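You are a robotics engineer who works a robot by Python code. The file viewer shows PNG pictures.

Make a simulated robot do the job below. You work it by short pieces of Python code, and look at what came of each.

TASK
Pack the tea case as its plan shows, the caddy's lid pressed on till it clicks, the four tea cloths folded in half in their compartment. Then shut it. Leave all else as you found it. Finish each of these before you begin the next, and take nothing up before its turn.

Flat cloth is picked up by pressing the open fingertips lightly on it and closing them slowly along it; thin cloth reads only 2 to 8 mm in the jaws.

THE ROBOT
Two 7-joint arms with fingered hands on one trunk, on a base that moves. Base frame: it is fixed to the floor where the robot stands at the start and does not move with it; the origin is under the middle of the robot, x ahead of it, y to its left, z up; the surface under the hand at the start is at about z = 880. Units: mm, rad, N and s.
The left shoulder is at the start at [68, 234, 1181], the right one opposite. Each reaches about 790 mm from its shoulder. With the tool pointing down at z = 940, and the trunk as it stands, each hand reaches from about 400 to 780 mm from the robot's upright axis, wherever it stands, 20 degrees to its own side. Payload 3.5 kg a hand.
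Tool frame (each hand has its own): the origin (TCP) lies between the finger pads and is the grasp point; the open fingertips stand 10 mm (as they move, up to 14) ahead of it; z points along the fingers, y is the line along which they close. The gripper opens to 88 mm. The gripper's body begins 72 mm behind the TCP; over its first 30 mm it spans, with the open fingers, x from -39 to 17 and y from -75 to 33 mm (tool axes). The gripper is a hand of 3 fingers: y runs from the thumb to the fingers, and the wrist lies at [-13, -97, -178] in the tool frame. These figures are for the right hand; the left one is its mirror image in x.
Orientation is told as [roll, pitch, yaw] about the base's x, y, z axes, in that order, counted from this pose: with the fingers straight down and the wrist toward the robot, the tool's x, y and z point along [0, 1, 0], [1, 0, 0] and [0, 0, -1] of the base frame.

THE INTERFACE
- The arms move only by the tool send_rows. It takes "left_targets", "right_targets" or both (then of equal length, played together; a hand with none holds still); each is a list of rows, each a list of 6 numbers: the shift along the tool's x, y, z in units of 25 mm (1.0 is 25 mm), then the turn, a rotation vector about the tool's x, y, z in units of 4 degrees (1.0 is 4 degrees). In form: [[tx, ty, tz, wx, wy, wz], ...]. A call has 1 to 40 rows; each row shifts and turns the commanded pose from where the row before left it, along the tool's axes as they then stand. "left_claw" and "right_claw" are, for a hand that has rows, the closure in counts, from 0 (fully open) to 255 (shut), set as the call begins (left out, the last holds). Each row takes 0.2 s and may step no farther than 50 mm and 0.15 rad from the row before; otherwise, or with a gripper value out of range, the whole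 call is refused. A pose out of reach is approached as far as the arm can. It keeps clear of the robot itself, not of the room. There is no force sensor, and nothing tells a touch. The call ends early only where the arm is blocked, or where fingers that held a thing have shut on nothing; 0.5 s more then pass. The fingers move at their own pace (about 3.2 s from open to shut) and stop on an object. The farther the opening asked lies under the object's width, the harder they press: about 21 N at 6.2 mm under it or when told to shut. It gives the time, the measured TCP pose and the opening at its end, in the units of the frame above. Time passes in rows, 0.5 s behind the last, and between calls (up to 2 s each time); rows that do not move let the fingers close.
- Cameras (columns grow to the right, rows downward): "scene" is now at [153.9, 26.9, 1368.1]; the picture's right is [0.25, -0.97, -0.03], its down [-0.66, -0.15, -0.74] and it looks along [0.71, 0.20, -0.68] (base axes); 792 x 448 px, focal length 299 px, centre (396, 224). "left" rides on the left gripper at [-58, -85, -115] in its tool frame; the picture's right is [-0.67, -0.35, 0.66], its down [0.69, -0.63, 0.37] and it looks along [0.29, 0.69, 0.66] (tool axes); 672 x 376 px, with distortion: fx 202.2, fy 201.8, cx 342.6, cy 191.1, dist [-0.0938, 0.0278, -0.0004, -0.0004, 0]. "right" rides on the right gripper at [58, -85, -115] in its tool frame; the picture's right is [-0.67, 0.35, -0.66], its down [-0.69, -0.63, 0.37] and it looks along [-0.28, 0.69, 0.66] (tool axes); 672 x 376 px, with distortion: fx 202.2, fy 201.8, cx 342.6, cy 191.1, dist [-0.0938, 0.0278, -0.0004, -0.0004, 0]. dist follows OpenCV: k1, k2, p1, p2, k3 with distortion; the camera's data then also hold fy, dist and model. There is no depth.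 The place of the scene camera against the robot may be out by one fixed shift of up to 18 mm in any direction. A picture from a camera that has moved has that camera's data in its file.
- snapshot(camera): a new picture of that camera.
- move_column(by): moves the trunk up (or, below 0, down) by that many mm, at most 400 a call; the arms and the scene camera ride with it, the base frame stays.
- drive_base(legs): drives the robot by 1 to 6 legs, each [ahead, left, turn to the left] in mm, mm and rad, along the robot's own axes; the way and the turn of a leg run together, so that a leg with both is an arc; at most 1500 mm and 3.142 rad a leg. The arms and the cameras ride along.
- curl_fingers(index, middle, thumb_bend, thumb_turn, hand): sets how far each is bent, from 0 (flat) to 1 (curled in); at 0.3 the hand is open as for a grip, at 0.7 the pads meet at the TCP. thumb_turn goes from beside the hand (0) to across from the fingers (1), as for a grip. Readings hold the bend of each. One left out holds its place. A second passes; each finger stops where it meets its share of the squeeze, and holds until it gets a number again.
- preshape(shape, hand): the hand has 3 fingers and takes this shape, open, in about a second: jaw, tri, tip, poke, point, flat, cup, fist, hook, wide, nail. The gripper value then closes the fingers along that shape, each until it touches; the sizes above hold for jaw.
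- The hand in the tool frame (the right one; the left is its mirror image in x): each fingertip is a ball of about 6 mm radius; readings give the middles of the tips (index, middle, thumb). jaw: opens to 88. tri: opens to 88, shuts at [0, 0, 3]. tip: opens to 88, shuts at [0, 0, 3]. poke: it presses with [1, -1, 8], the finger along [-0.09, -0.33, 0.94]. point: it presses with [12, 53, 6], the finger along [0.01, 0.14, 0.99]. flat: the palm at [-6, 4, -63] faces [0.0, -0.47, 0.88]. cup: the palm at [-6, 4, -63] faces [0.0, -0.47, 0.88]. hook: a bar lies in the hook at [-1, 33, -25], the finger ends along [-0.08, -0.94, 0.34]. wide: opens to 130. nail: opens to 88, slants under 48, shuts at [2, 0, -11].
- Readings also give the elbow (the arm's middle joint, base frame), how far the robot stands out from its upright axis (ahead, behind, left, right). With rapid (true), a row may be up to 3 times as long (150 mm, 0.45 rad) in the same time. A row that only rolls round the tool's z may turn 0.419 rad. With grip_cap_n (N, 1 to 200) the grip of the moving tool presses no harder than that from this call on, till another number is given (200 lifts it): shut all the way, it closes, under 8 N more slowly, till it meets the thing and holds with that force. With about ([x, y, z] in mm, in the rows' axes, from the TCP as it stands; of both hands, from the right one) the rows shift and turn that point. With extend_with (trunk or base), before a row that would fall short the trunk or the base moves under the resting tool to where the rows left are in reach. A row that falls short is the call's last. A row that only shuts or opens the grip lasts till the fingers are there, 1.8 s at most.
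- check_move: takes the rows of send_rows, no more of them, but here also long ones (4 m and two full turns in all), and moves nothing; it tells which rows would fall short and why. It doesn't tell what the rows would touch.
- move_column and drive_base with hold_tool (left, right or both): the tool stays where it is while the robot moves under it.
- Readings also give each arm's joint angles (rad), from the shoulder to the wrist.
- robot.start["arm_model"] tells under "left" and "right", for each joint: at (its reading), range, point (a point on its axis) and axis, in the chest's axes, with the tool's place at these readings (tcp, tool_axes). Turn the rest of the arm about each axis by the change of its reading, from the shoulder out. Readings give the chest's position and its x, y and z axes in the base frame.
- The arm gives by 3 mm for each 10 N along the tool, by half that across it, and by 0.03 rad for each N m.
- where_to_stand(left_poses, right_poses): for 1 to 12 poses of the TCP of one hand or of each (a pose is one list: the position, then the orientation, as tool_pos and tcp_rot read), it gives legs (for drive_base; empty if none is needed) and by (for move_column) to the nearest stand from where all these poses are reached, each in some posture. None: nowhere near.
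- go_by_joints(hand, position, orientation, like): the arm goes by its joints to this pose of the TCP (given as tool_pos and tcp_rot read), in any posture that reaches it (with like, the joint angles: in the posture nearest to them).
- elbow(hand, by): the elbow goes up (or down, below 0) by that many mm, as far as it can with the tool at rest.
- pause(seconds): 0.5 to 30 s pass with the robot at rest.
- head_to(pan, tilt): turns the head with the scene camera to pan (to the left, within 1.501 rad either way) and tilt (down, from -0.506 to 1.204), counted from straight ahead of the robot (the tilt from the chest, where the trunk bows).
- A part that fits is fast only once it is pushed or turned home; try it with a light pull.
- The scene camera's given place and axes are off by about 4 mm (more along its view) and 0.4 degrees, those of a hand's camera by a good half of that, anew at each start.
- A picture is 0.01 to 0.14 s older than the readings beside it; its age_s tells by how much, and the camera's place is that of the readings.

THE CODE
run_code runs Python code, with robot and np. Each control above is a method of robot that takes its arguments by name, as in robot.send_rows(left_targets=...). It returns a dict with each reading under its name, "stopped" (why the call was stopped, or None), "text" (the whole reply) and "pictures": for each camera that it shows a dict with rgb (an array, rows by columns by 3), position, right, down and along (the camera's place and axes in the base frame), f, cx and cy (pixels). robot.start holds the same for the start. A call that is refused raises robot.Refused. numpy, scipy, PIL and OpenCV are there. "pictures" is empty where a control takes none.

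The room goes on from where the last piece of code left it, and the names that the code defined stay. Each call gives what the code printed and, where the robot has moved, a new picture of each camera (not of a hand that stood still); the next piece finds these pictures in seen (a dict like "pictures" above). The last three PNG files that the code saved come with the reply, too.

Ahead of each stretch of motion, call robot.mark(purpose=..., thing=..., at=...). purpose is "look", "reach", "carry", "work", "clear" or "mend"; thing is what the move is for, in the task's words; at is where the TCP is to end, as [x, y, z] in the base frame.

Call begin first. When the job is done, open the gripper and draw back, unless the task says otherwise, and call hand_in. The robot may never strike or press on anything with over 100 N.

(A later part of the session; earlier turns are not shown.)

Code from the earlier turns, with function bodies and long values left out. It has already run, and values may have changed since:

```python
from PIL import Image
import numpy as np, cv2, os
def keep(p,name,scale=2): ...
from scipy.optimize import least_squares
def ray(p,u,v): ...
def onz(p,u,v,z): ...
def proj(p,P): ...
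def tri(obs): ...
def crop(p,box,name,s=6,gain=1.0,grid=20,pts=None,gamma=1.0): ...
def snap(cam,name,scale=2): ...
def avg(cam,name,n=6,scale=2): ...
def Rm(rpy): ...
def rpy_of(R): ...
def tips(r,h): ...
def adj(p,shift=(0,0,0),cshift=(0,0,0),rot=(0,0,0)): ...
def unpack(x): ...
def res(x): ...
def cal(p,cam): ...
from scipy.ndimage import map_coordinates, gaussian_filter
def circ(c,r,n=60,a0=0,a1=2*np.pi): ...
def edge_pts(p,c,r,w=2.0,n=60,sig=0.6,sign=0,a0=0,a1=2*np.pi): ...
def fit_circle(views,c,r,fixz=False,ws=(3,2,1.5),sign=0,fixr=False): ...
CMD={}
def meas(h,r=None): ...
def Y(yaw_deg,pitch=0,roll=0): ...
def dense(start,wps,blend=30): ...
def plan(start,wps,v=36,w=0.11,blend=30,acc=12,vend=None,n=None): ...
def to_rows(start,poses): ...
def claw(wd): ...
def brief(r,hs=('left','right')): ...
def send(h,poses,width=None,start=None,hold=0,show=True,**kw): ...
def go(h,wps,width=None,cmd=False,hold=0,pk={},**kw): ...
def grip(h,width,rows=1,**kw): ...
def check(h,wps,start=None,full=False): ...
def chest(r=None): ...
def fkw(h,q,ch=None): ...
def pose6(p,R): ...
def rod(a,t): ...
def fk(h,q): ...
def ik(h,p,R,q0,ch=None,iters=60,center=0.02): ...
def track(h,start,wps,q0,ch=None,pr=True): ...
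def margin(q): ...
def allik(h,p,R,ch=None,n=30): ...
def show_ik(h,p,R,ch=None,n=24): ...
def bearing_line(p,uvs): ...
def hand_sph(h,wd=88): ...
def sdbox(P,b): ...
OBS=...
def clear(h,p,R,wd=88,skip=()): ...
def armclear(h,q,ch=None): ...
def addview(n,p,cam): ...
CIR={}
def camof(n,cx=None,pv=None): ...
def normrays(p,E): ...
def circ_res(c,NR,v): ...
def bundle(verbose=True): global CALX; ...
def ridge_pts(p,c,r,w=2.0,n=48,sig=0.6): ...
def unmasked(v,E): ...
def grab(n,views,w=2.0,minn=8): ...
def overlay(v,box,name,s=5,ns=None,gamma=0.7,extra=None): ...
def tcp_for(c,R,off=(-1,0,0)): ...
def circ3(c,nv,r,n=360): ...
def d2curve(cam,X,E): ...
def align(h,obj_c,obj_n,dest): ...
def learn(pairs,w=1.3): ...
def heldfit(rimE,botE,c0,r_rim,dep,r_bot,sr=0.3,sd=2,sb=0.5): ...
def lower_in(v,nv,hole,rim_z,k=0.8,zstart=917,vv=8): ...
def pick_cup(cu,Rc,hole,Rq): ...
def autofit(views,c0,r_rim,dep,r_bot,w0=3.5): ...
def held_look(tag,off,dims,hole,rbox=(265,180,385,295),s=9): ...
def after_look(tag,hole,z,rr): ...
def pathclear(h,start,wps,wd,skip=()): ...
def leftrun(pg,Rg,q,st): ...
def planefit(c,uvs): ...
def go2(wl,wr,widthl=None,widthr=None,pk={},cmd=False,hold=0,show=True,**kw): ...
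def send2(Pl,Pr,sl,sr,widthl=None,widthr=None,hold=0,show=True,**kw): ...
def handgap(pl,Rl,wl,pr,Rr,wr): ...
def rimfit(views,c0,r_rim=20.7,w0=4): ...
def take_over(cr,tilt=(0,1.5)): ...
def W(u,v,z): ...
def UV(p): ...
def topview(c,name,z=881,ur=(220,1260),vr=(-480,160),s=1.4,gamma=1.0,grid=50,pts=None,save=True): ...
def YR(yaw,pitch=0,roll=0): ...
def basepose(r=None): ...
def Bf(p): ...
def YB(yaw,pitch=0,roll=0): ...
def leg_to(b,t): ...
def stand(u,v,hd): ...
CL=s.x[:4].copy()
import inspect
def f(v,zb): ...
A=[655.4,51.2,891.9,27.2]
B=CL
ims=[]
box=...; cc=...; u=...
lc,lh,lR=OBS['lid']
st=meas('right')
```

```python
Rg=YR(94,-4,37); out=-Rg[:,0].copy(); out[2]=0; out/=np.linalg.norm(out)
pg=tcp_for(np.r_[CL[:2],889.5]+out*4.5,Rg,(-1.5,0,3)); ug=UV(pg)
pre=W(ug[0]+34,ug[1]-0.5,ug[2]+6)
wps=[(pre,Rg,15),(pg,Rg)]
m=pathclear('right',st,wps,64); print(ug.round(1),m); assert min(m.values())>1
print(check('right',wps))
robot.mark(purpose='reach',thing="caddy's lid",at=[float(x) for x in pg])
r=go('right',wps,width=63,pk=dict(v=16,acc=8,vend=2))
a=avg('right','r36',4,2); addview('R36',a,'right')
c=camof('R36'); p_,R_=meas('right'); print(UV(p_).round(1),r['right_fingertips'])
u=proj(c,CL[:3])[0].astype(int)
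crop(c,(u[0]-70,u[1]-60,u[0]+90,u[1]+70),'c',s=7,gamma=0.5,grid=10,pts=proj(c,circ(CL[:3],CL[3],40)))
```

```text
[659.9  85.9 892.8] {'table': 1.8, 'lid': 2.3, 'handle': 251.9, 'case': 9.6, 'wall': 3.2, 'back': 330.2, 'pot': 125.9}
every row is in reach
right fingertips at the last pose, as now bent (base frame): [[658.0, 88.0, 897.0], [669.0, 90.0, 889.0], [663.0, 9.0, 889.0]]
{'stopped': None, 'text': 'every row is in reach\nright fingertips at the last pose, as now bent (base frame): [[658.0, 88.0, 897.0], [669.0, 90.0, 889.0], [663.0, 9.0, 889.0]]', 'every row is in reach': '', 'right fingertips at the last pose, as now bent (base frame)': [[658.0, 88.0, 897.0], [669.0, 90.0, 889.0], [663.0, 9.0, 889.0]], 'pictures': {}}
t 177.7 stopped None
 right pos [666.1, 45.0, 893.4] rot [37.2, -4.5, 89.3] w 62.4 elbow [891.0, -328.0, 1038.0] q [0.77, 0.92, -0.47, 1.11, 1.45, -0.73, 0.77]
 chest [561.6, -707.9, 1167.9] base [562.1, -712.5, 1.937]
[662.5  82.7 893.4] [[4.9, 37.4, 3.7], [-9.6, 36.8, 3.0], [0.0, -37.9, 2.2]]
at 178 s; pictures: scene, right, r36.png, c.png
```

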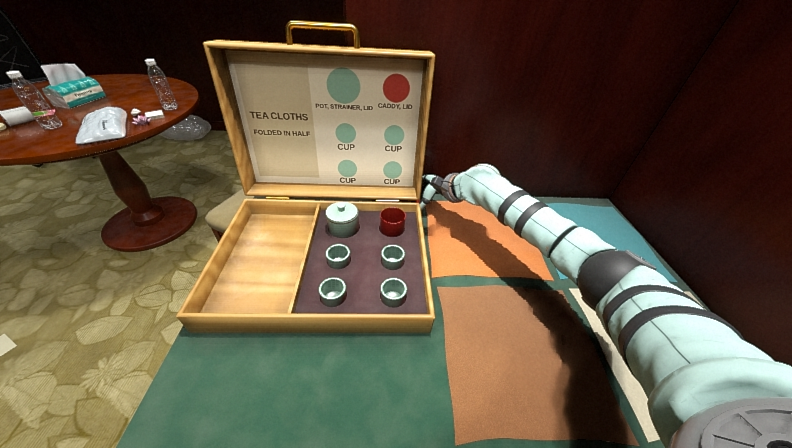

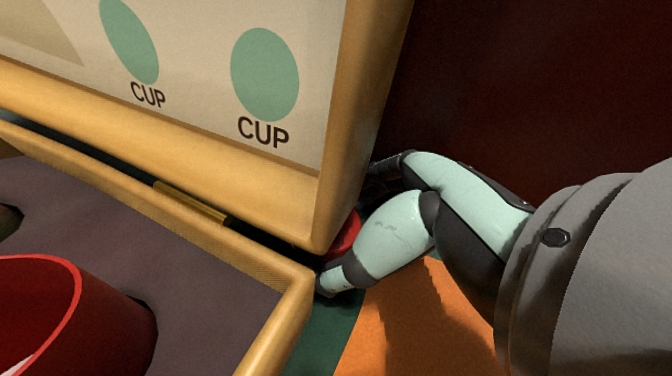

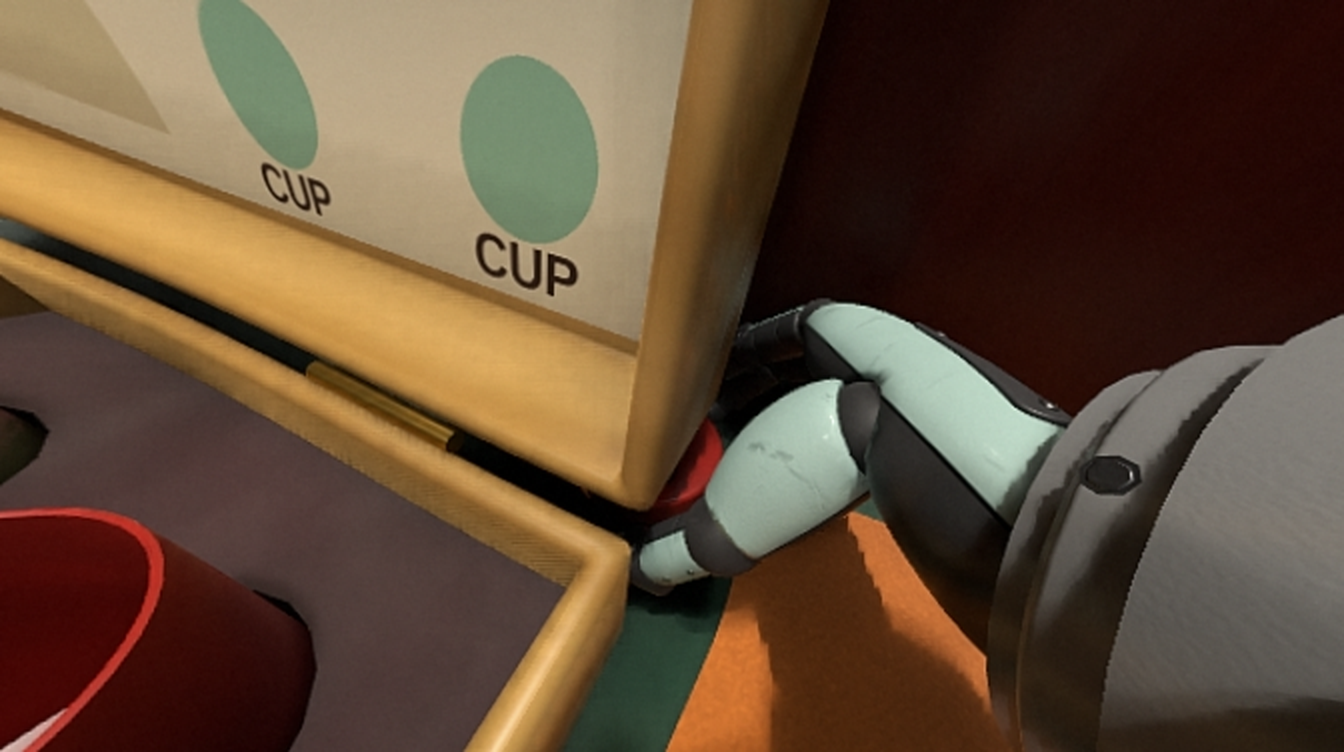

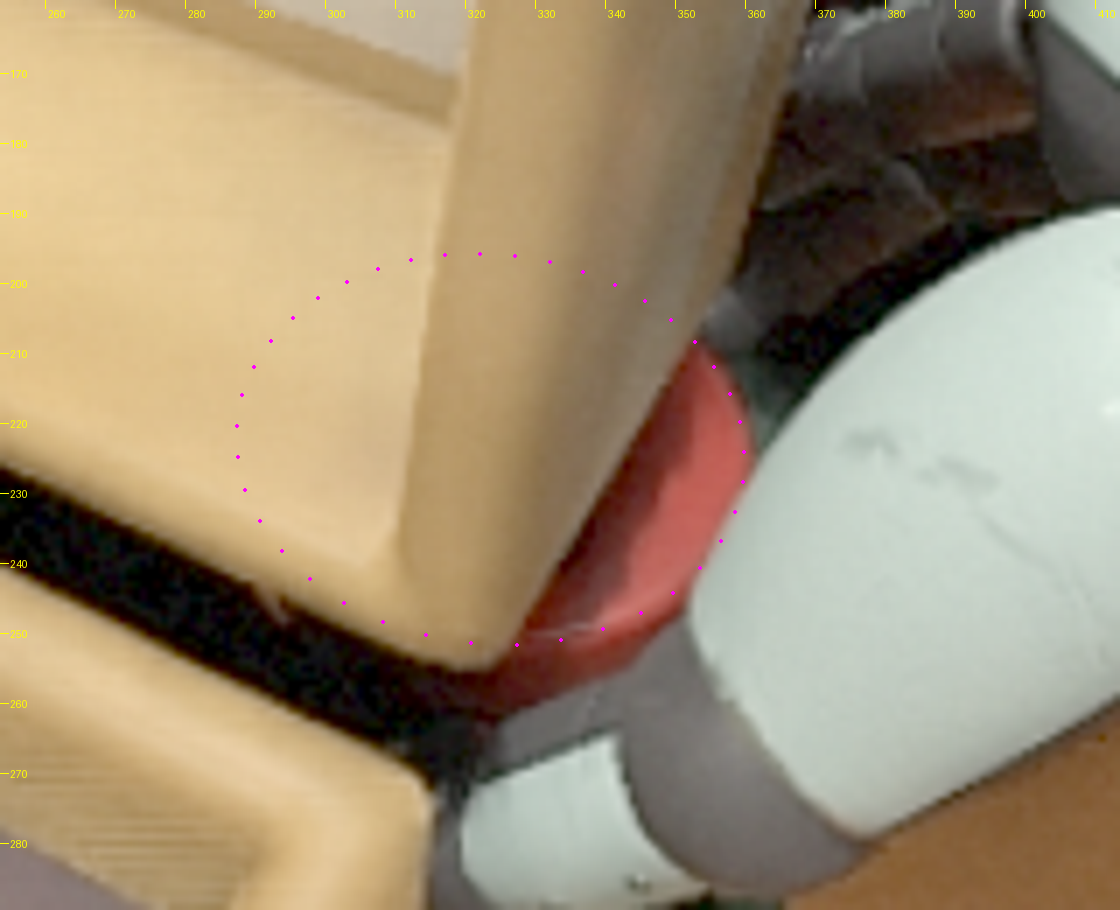

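```python
r=grip('right',0,grip_cap_n=10)
p_,R_=meas('right'); print(UV(p_).round(1),r['right_tcp_rot'] if 'right_tcp_rot' in r else '')
a=avg('right','r37',4,0); addview('R37',a,'right')
c=camof('R37'); u=proj(c,CL[:3])[0].astype(int)
crop(c,(u[0]-70,u[1]-60,u[0]+90,u[1]+70),'c',s=7,gamma=0.5,grid=10,pts=proj(c,circ(CL[:3],CL[3],40)))
```

```text
grip 46.8 None [[5.4, 29.9, 3.1], [-10.5, 26.6, 2.8], [-1.1, -31.3, 3.9]] [663.3, 48.5, 894.3]
[659.5  86.  894.3] [0.646, -0.072, 1.578]
at 179 s; pictures: scene, right, c.png
```

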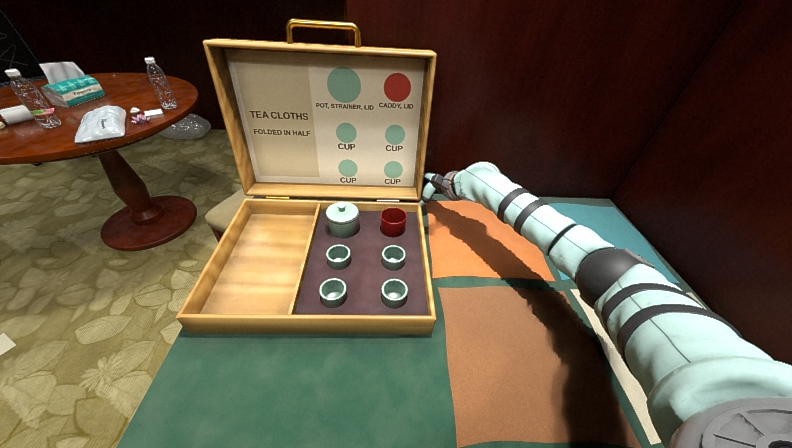

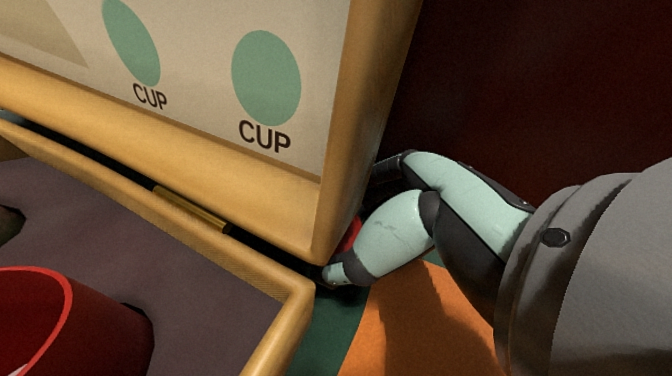

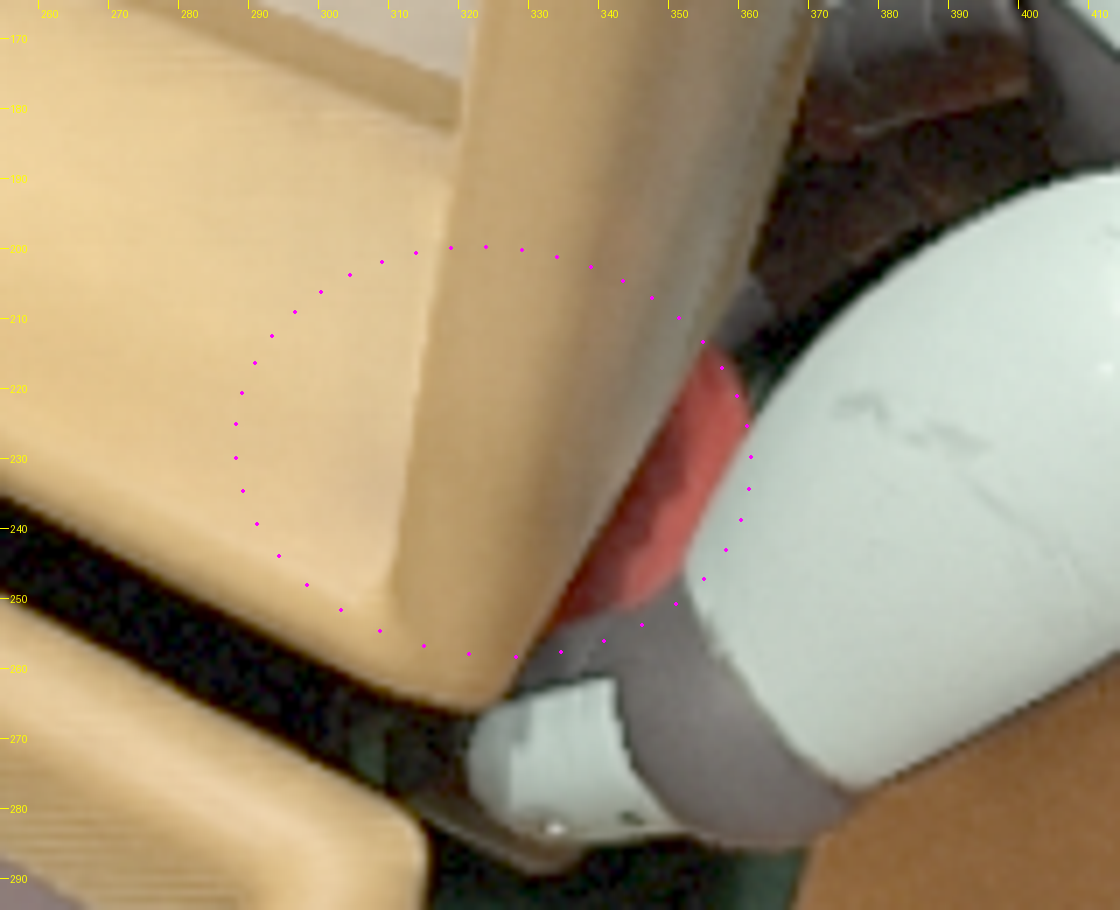

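```python
p_,R_=meas('right'); LOFF=R_.T@(CL[:3]-p_); print(LOFF)
cad=CIR['cadin']
ph=np.r_[cad[:2],946+12+20]-Rg@LOFF
wps=[(W(675,84,898),Rg,8),(W(722,76,904),Rg,18),(W(722,25,975),Rg,30),(W(670,-35,992),Rg,25),(ph,Rg)]
m=pathclear('right',CMD['right'],wps,52); print(m)
# lid clearance
mm={}
for p,R in plan(CMD['right'],wps,v=5):
    c_=p+R@LOFF; P=np.vstack([circ(c_,27,24),circ(c_-[0,0,16],25,24)])
    for k in('lid','case','wall','pot'): mm[k]=min(mm.get(k,1e9),sdbox(P,OBS[k]).min())
print(mm); print(check('right',wps)['text'])
assert min(m.values())>1 and min(mm.values())>3
robot.mark(purpose='carry',thing="caddy's lid",at=[float(x) for x in ph])
r=go('right',wps,cmd=True,pk=dict(v=26,acc=6,vend=6)); print(r['right_fingertips'])
a=avg('right','r38',4,2); addview('R38',a,'right'); b=avg('scene','h38',4,0); addview('H38',b,'scene')
p_,R_=meas('right'); c_=p_+R_@LOFF
ex=np.vstack([circ(c_,26.6,40),circ(c_-[0,0,12],26.6,40)])
overlay('R38',(255,170,395,320),'c',7,ns=['cadin'],extra=ex,gamma=0.6)
u=proj(camof('H38'),c_)[0].astype(int)
overlay('H38',(u[0]-35,u[1]-25,u[0]+35,u[1]+45),'c2',14,ns=['cadin'],extra=ex)
```

```text
[ 4.639 -0.091  1.613]
{'table': 4.0, 'lid': 6.4, 'handle': 229.6, 'case': 14.0, 'wall': 8.6, 'back': 332.4, 'pot': 61.4}
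{'lid': np.float64(15.166435254042684), 'case': np.float64(22.7160932716972), 'wall': np.float64(25.245703467596968), 'pot': np.float64(44.096901039153025)}
every row is in reach
right fingertips at the last pose, as now bent (base frame): [[606.0, -38.0, 979.0], [618.0, -40.0, 970.0], [611.0, -99.0, 972.0]]
every row is in reach
right fingertips at the last pose, as now bent (base frame): [[606.0, -38.0, 979.0], [618.0, -40.0, 970.0], [611.0, -99.0, 972.0]]
t 182.5 stopped None
 right pos [611.2, -67.7, 977.3] rot [37.0, -3.8, 90.5] w 45.6 elbow [952.0, -355.0, 1069.0] q [0.64, 1.14, -0.44, 1.83, 1.17, -1.0, 1.56]
 chest [560.3, -703.8, 1167.9] base [562.1, -712.4, 1.937]
[[5.4, 29.9, 3.1], [-10.5, 26.6, 2.8], [0.2, -31.8, 3.2]]
at 182 s; pictures: scene, right, r38.png, c.png, c2.png
```

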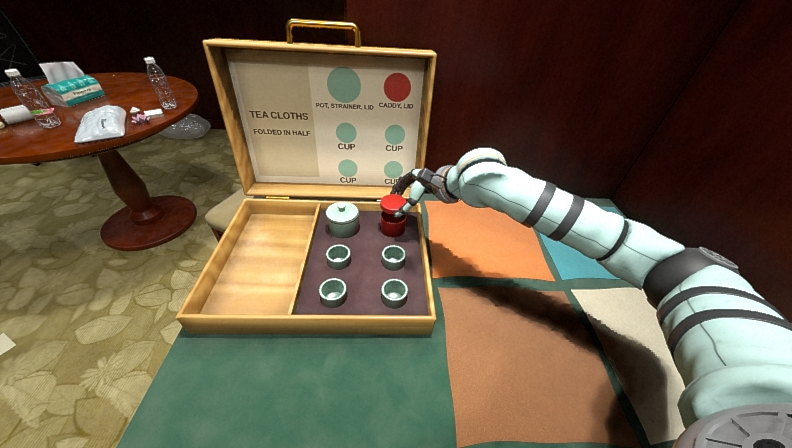

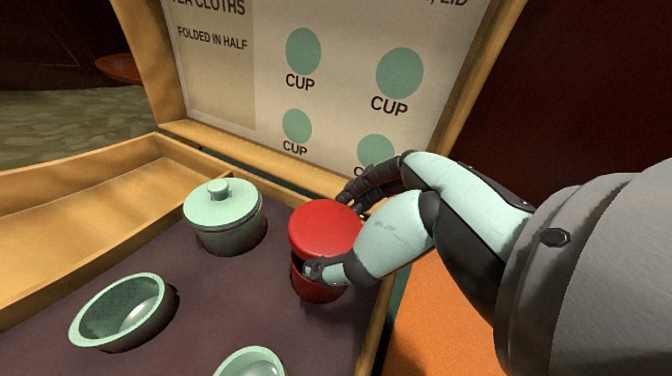

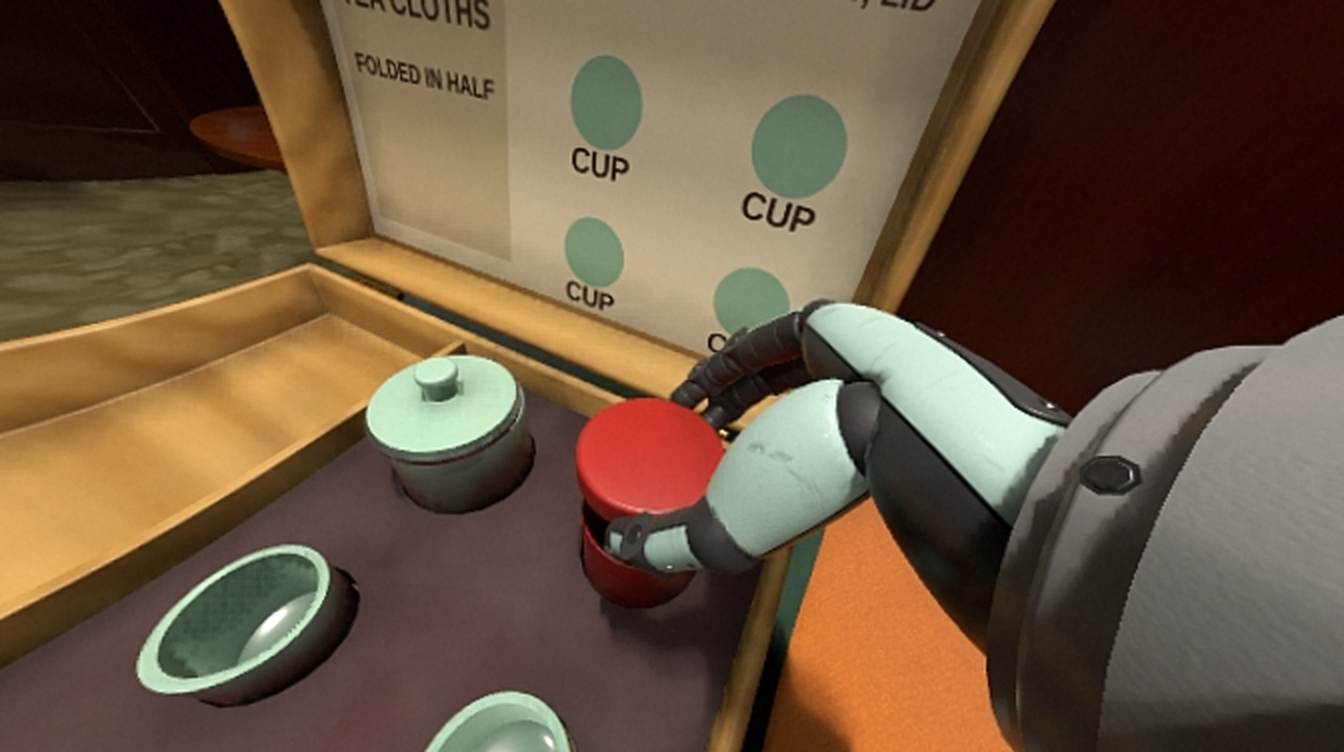

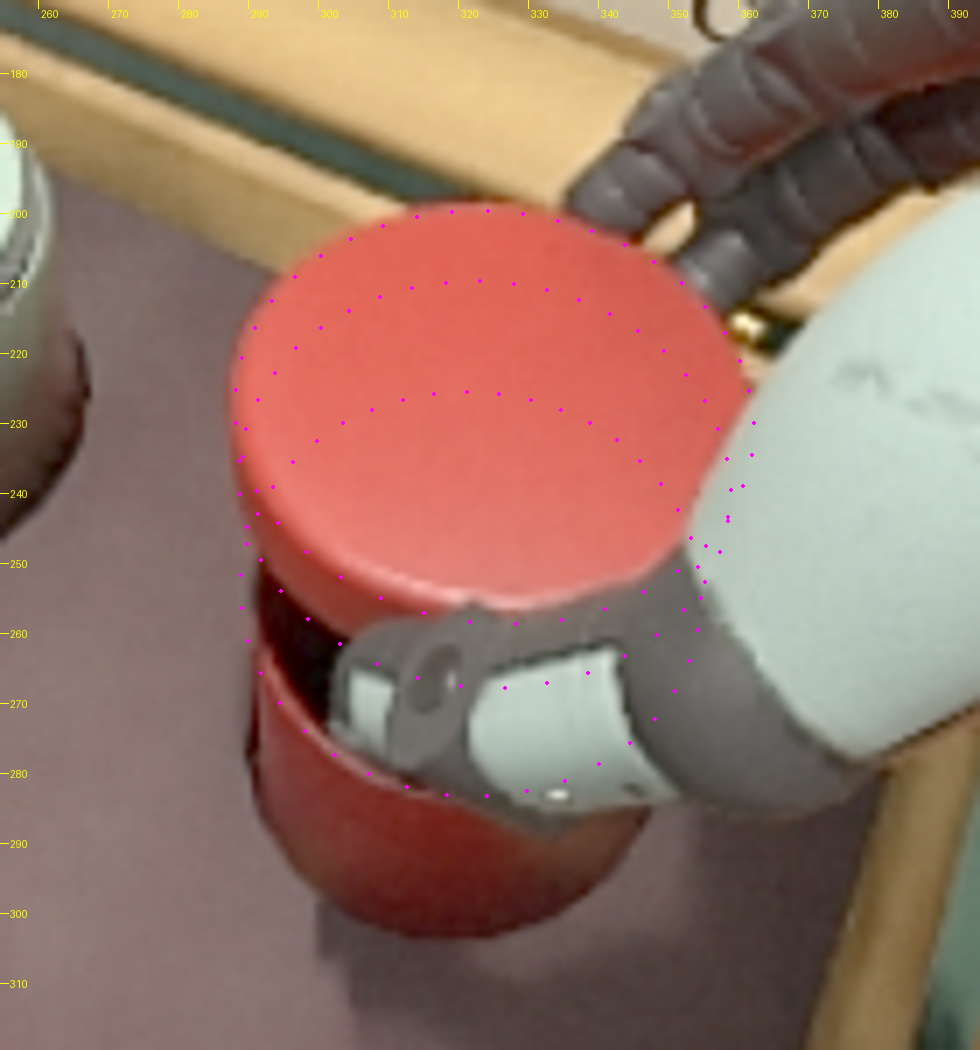

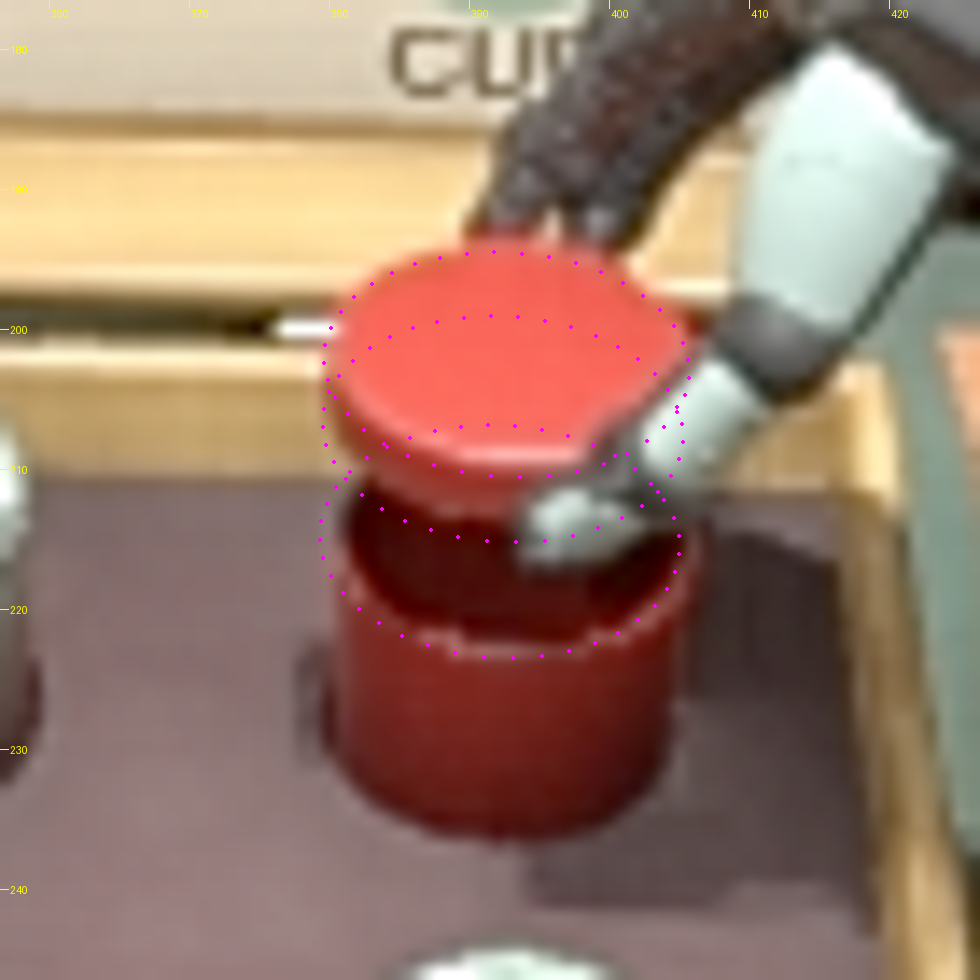

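```python
def red_edges(c,P3,inward,w=3,keep=None,thr=12,mode='red'):
    rgb=c['rgb'].astype(float); g=rgb[...,0]-0.5*(rgb[...,1]+rgb[...,2]) if mode=='red' else rgb[...,0]
    g=gaussian_filter(g,0.5); q=proj(c,P3); tg=np.roll(q,-1,0)-np.roll(q,1,0); nr=np.c_[tg[:,1],-tg[:,0]]; nr/=np.linalg.norm(nr,axis=1)[:,None]
    if ((q-q.mean(0))*nr).sum()<0: nr=-nr
    E=[]
    for a,b in zip(q,nr):
        if keep is not None and not keep(a): continue
        ss=np.arange(-w,w+.01,0.1); pts=a+ss[:,None]*b
        v=map_coordinates(g,[pts[:,1],pts[:,0]],order=3); d=-(np.gradient(v)*10); i=np.argmax(d)
        if 0<i<len(d)-1 and d[i]>thr: E.append(pts[i])
    return np.array(E)
cR=camof('R38'); cH=camof('H38')
ER=red_edges(cR,circ(c_,26.6,60),1,keep=lambda a:(a[1]<228 and a[0]<361) )
EH=red_edges(cH,circ(c_,26.6,40),1,w=2,keep=lambda a:(a[1]<202))
# near top edge (highlight) by hand, lower edge of flange
ER2=np.array([(290,236),(294,243),(300,248.7),(307,252.7),(315,255.2),(322,256.3),(330,256.3),(337,255.3)])
EH2=np.array([(383,205.8),(386,207.7),(389,208.7),(392,209.1),(395,209)])
BR=red_edges(cR,circ(c_-[0,0,12],26.6,90),1,w=3,keep=lambda a:(a[1]>249 and a[0]<303),mode='r',thr=5)
BH=red_edges(cH,circ(c_-[0,0,12],26.6,60),1,w=3,keep=lambda a:(a[1]>209 and 383<a[0]<393),mode='r',thr=5)
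print(len(ER),len(EH),BR.round(1),BH.round(1))
def f(v):
    nv=np.array([v[3],v[4],1]); nv/=np.linalg.norm(nv); T=circ3(v[:3],nv,v[5]); T2=circ3(v[:3]+nv*0.3,nv,v[5]-0.7); Bc=circ3(v[:3]-nv*v[6],nv,v[5])
    s=v[7:9]
    return np.r_[d2curve(cR,T,ER),d2curve(cH,T,EH-s),d2curve(cR,T2,ER2)*.7,d2curve(cH,T2,EH2-s)*.7,d2curve(cR,Bc,BR)*.5,d2curve(cH,Bc,BH-s)*.5,(v[5]-27)*.3,(v[6]-11)*.1,(s-[0.7,-0.3])*1.5]
s=least_squares(f,[*c_,0,0,26.6,11,0.7,-0.3],x_scale=[1,1,1,.02,.02,1,1,1,1],loss='soft_l1',f_scale=0.3); v=s.x
print(v.round(2),np.degrees(v[3:5]).round(1),np.std(s.fun).round(2),'pred',c_.round(1))
nv=np.array([v[3],v[4],1]); nv/=np.linalg.norm(nv)
ex=np.vstack([circ3(v[:3],nv,v[5],40),circ3(v[:3]-nv*v[6],nv,v[5],40)])
overlay('R38',(275,185,375,310),'c',8,ns=['cadin'],extra=ex,gamma=0.6)
cc,cn=rimfit(['R36','R37','R35'],CIR['cadin'][:3],26.3,2)
```

```text
30 19 [[292.8 250.2]
 [294.1 252.1]
 [295.6 253.9]
 [297.3 255.6]
 [299.2 257.1]
 [301.1 258.7]
 [303.2 260. ]] [[384.  211.4]
 [385.  211.9]
 [386.  212.5]
 [387.1 212.9]
 [388.2 213.5]
 [389.5 213.5]
 [390.8 213.5]
 [392.1 213.6]]
[606.29 -68.62 980.42  -0.    -0.01  26.37  10.63   0.57  -0.43] [-0.  -0.5] 0.2 pred [606.5 -67.9 978.8]
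rim [612.1 -68.9 947.9] tilt [-0.9 -1.1] {'R36': (4, np.float64(0.19)), 'R35': (11, np.float64(0.08))}
at 182 s; pictures: c.png
```

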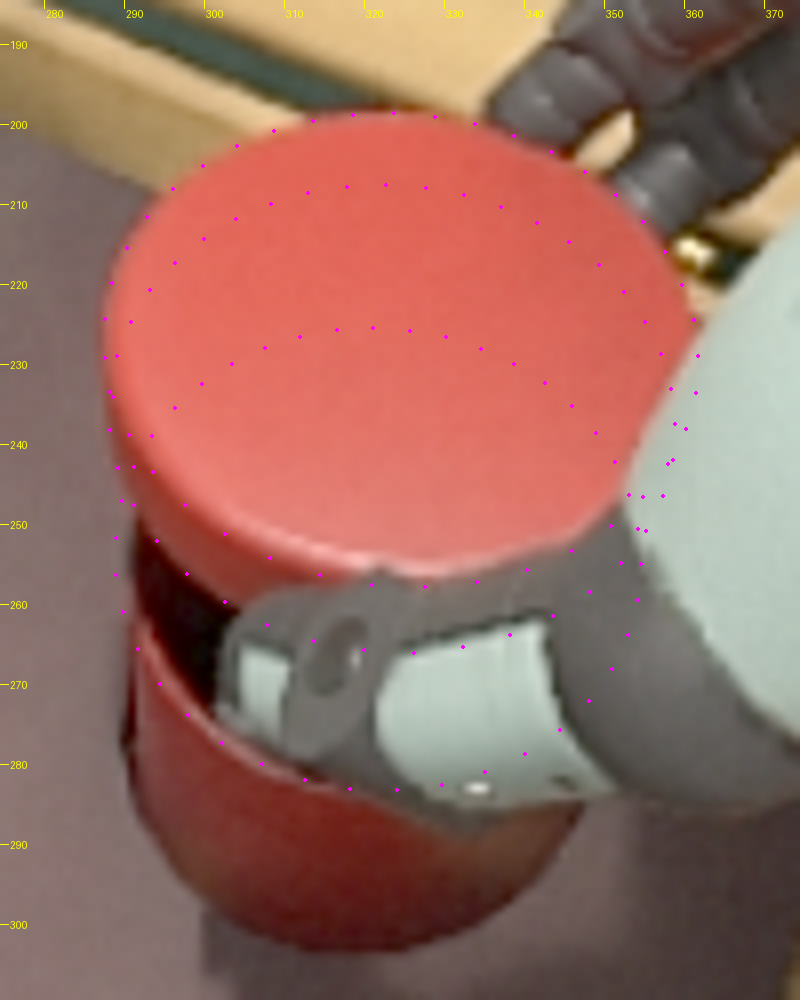

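```python
c0=CIR['cadin']
E={}
E['R35']=red_edges(camof('R35'),circ(c0[:3],27,90),1,w=4,keep=lambda a:(a[0]>3 and a[1]<222),mode='red',thr=8)
E['R36']=red_edges(camof('R36'),circ(c0[:3],27,90),1,w=5,keep=lambda a:(a[0]>3 and a[1]<263),mode='red',thr=8)
E['R37']=red_edges(camof('R37'),circ(c0[:3],27,90),1,w=5,keep=lambda a:(a[0]>3 and a[1]<275),mode='red',thr=8)
print({k:len(e) for k,e in E.items()})
# rim ridge (bright line) points
def ridge(c,P3,w=3,keep=None,thr=8,ch=0):
    g=gaussian_filter(c['rgb'].astype(float)[...,ch],0.5); q=proj(c,P3); tg=np.roll(q,-1,0)-np.roll(q,1,0); nr=np.c_[tg[:,1],-tg[:,0]]; nr/=np.linalg.norm(nr,axis=1)[:,None]; out=[]
    for a,b in zip(q,nr):
        if keep is not None and not keep(a): continue
        ss=np.arange(-w-3,w+3.01,0.1); pts=a+ss[:,None]*b; v=map_coordinates(g,[pts[:,1],pts[:,0]],order=3)
        m=v[30:-30]-np.maximum(v[:-60],v[60:]); vv=np.where(m>thr,v[30:-30],-1); i=np.argmax(vv)
        if vv[i]>0 and 0<i<len(m)-1: out.append(pts[i+30])
    return np.array(out)
G={}
for k in('R35','R36','R37'): G[k]=ridge(camof(k),circ(c0[:3],26.3,90),4,keep=lambda a:3<a[0] and a[1]<370)
G['R38']=ridge(camof('R38'),circ(c0[:3],26.3,90),2.5,keep=lambda a:a[1]>262 and a[0]<312,thr=4)
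G['H35']=ridge(camof('H35'),circ(c0[:3],26.3,40),1.5,thr=4)
print({k:len(e) for k,e in G.items()})
def f(v): return np.r_[np.concatenate([d2curve(camof(k),circ(v[:3],v[3],200),e-(v[4:6] if k[0]=='H' else 0)) for k,e in G.items() if len(e)]),v[4:6]*1.5]
s=least_squares(f,[*c0[:3],26.3,0,0],loss='cauchy',f_scale=0.5); cv_=s.x; print(cv_.round(2),np.median(np.abs(s.fun)))
ims=[]
for k,box,sc in(('R36',(0,240,110,350),5),('R38',(270,210,380,320),5),('H35',(372,196,416,240),12)):
    crop(camof(k),box,'t',s=sc,gamma=0.6,pts=np.vstack([proj(camof(k),circ(cv_[:3],cv_[3],60))])); ims.append(np.array(Image.open('t.png').resize((550,550))))
Image.fromarray(np.hstack(ims)).save('t.png')
```

```text
{'R35': 16, 'R36': 9, 'R37': 8}
{'R35': 34, 'R36': 11, 'R37': 8, 'R38': 12, 'H35': 30}
[608.33 -69.32 945.6   26.67   0.35  -0.54] 0.19130158322621713
at 182 s; pictures: t.png
```

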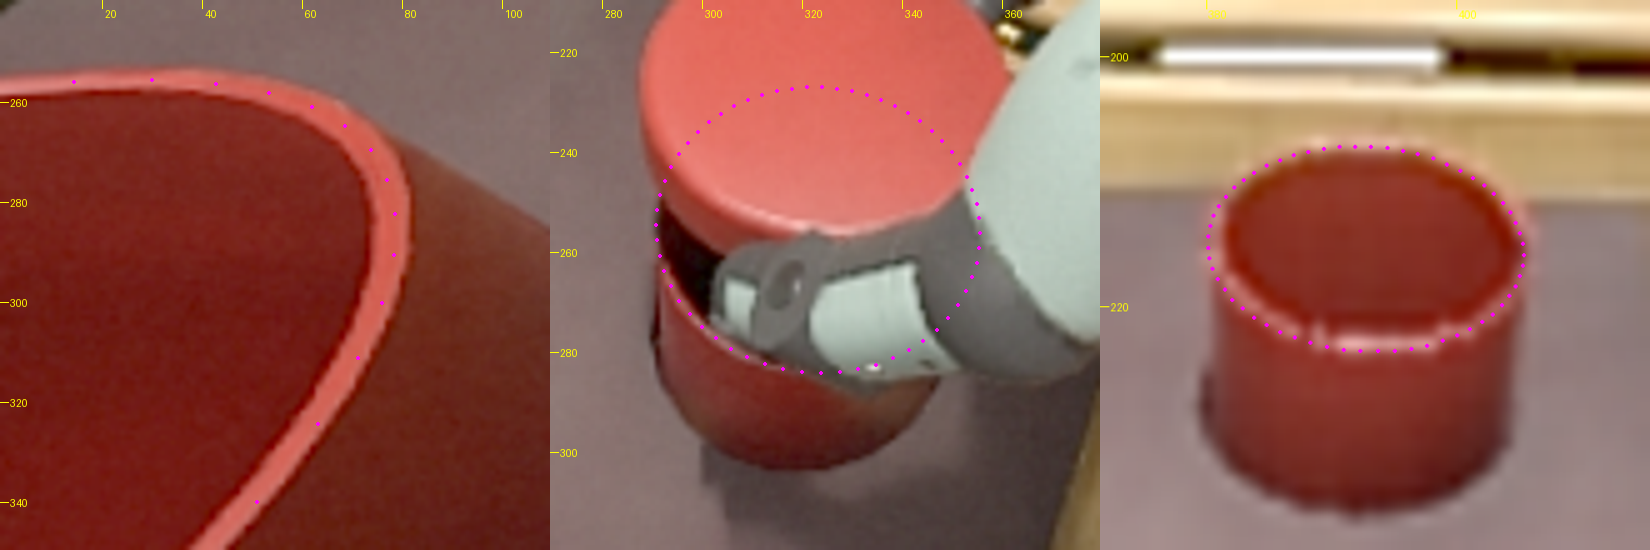

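```python
CIR['cadin']=np.array([608.3,-69.3,945.6,27.3])
lidc=np.array([606.3,-68.3,980.0]); p_,R_=meas('right'); pc,Rc=CMD['right']
d=np.array([608.3,-69.3,963.0])-lidc
robot.mark(purpose='carry',thing="caddy's lid",at=[float(x) for x in p_+d])
LOFF=R_.T@(lidc-p_)
r=go('right',[(pc+[d[0],d[1],-8],Rc,3),(pc+d,Rc)],cmd=True,pk=dict(v=8,acc=5,vend=2))
def lidlook(tag):
    a=avg('right','r'+tag,4,0); addview('R'+tag,a,'right'); b=avg('scene','h'+tag,4,0); addview('H'+tag,b,'scene')
    p_,R_=meas('right'); c_=p_+R_@LOFF; print('lid pred',c_.round(1))
    ex=np.vstack([circ(c_,26.4,40),circ(c_-[0,0,10.6],26.4,40)])
    crop(camof('R'+tag),(275,185,375,310),'c',s=8,gamma=0.55,grid=10,pts=proj(camof('R'+tag),np.vstack([ex[:40],circ(CIR['cadin'][:3],27.3,40)])))
    u=proj(camof('H'+tag),c_)[0].astype(int)
    crop(camof('H'+tag),(u[0]-25,u[1]-17,u[0]+25,u[1]+35),'c2',s=18,gamma=0.6,grid=10)
lidlook('39')
```

```text
t 183.8 stopped None
 right pos [612.6, -68.8, 960.5] rot [37.0, -3.9, 90.5] w 45.6 elbow [952.0, -359.0, 1060.0] q [0.61, 1.12, -0.45, 1.83, 1.13, -0.97, 1.54]
 chest [560.3, -703.8, 1167.9] base [562.1, -712.4, 1.937]
lid pred [607.7 -69.4 963.2]
at 184 s; pictures: scene, right, c.png, c2.png
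```

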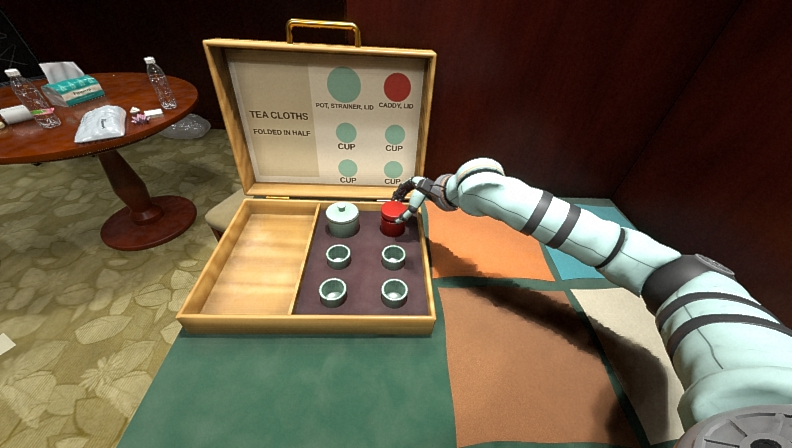

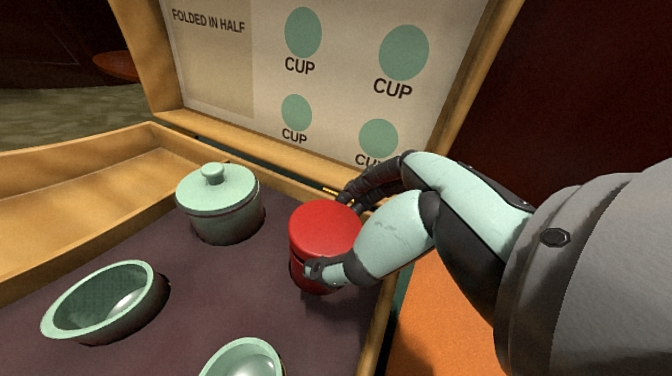

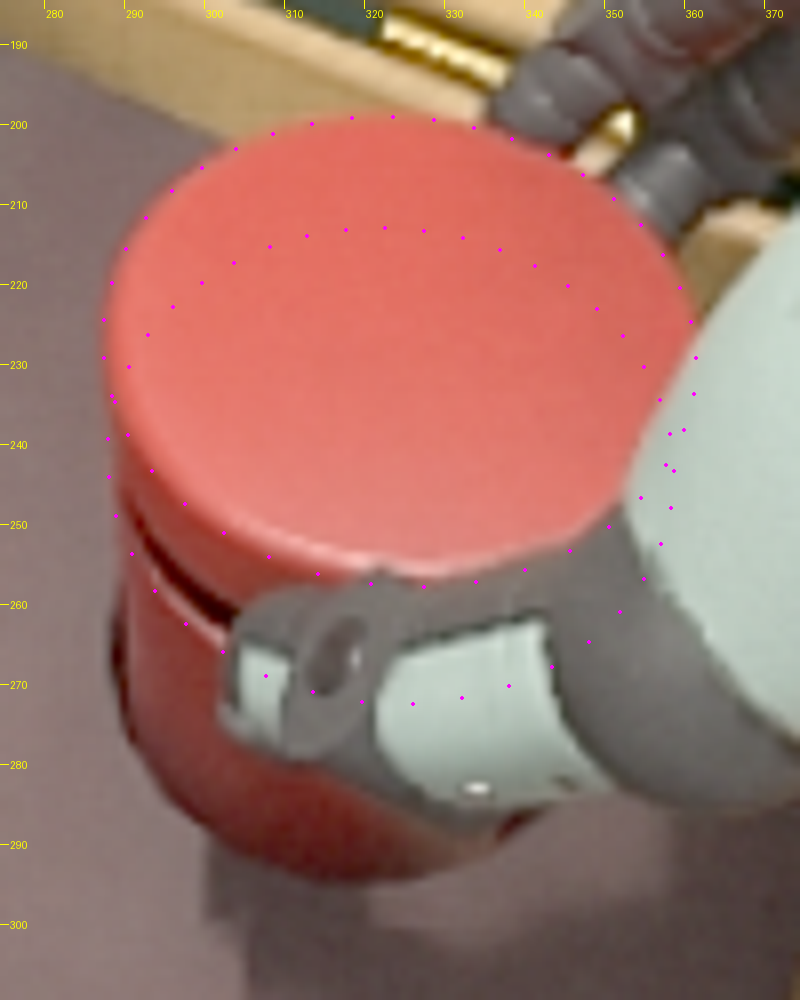

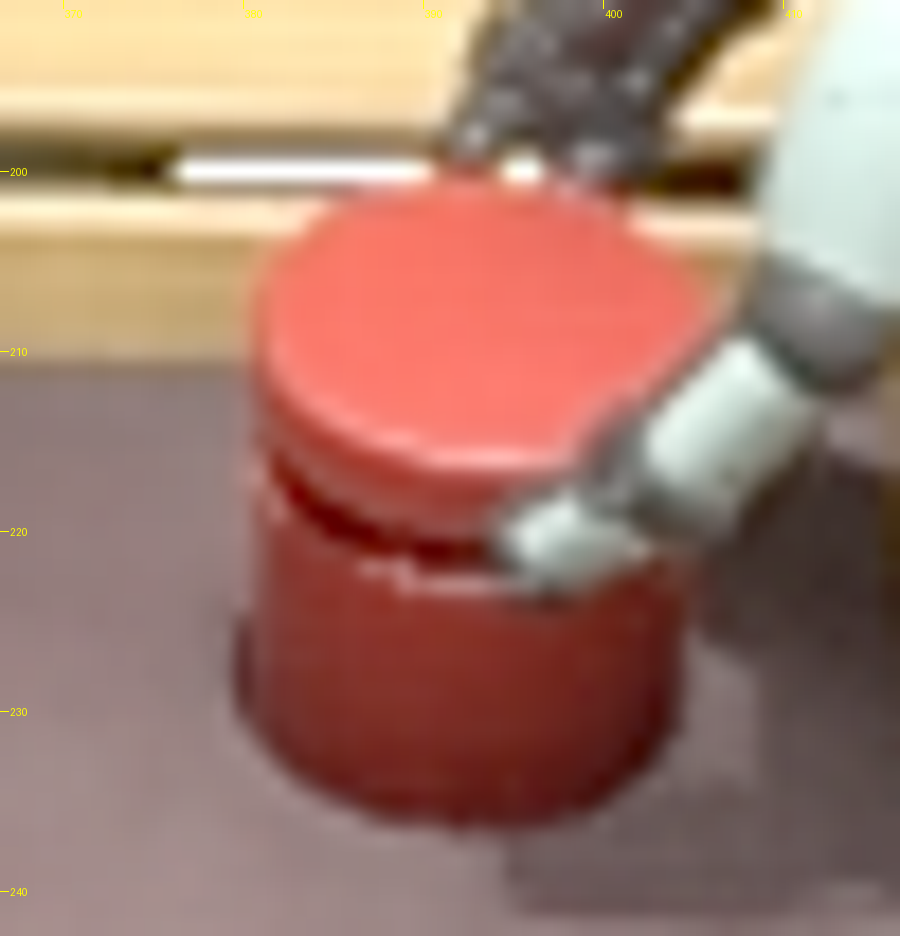

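```python
pc,Rc=CMD['right']; p0_=meas('right')[0].copy(); pc0=pc.copy(); print(pc,p0_)
robot.mark(purpose='work',thing="caddy's lid",at=[float(x) for x in pc+[0,0,-12]])
r=go('right',[(pc+[0.3,0,-8],Rc)],cmd=True,pk=dict(v=3,acc=3,vend=2))
print('lag',(meas('right')[0]-CMD['right'][0]-(p0_-pc0)).round(1),r['right_fingertips'])
lidlook('40')
```

```text
[613.609 -69.731 959.506] [612.6 -68.8 960.5]
t 185.1 stopped None
 right pos [613.2, -69.1, 953.9] rot [37.1, -4.0, 90.5] w 45.6 elbow [951.0, -360.0, 1057.0] q [0.6, 1.12, -0.45, 1.82, 1.12, -0.96, 1.53]
 chest [560.4, -704.4, 1167.9] base [562.1, -712.4, 1.937]
lag [ 0.3 -0.3  1.4] [[5.4, 29.9, 3.1], [-10.5, 26.6, 2.8], [0.2, -31.8, 3.2]]
lid pred [608.3 -69.7 956.6]
at 185 s; pictures: scene, right, c.png, c2.png
```

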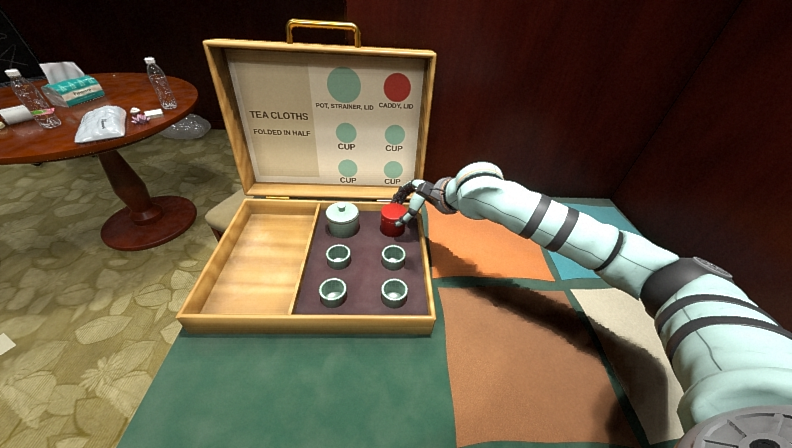

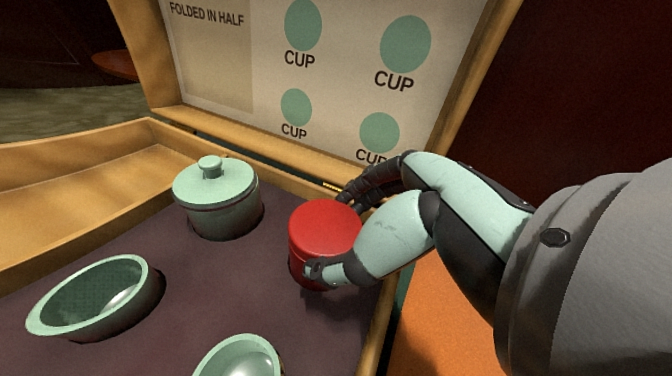

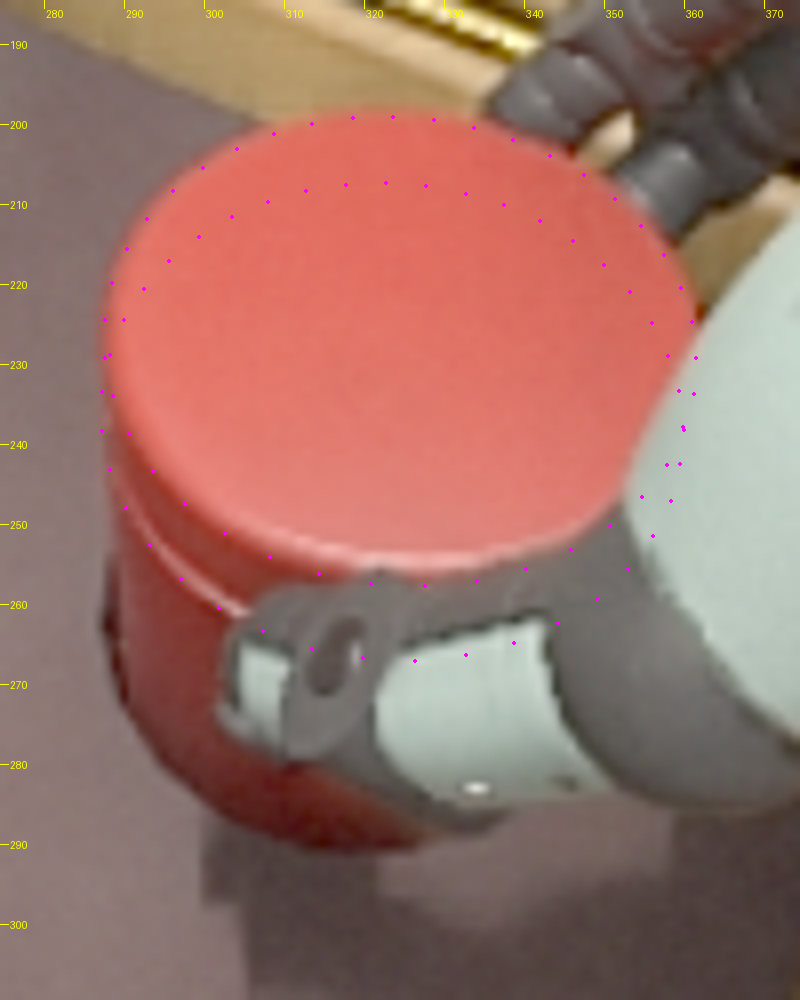

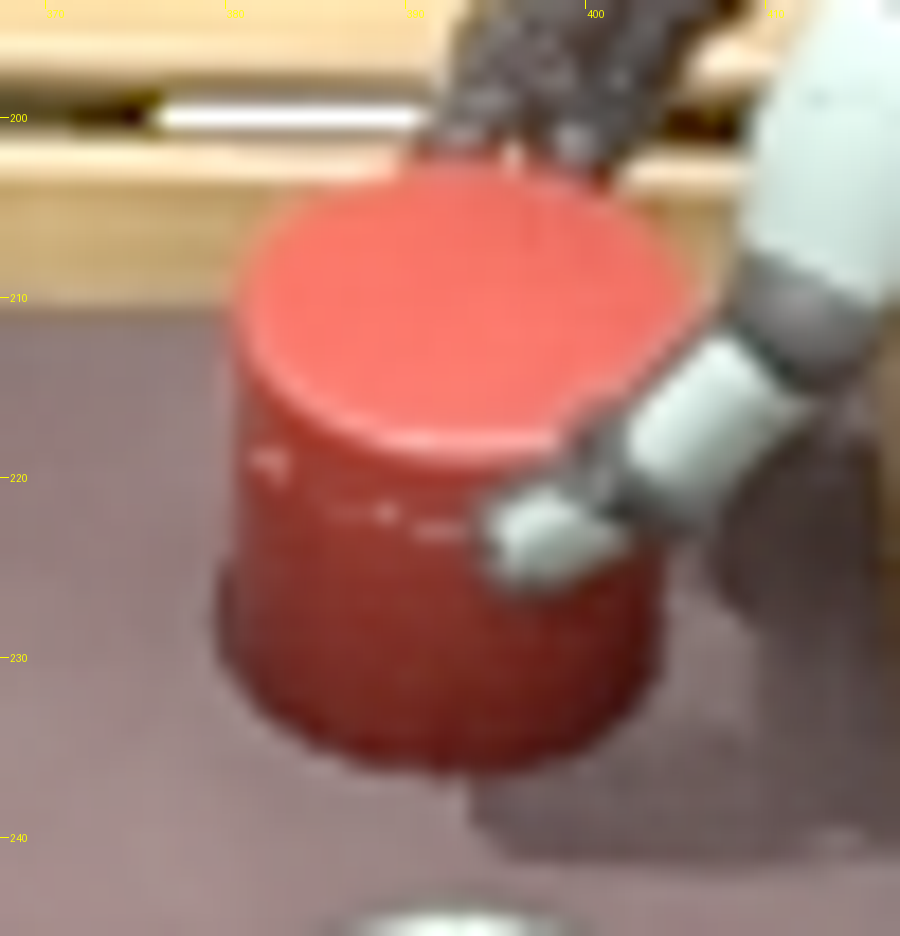

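```python
pc,Rc=CMD['right']; pc1=pc.copy()
for dz in (3.5,7):
    r=go('right',[(pc1+[-0.25*dz,0,-dz],Rc)],cmd=True,width=0,grip_cap_n=20,pk=dict(v=2,acc=3,vend=2),show=False)
    p_,R_=meas('right'); print(dz,'pos',p_,'lag',(p_-CMD['right'][0]-(p0_-pc0)).round(1),r['right_fingertips'],r['right_width'],r['right_tcp_rot'],r['stopped'])
    if r['stopped']: break
lidlook('41')
```

```text
3.5 pos [613.1 -69.3 953. ] lag [ 1.1 -0.5  4. ] [[5.9, 28.8, 2.9], [-8.7, 26.7, 2.9], [0.5, -32.0, 1.5]] 42.6 [0.649, -0.07, 1.579] None
7 pos [613.6 -69.3 952.1] lag [ 2.5 -0.5  6.6] [[6.1, 29.8, 3.6], [-8.7, 26.7, 2.9], [1.4, -29.6, 2.8]] 42.3 [0.649, -0.072, 1.579] None
lid pred [608.7 -69.9 954.8]
at 187 s; pictures: scene, right, c.png, c2.png
```

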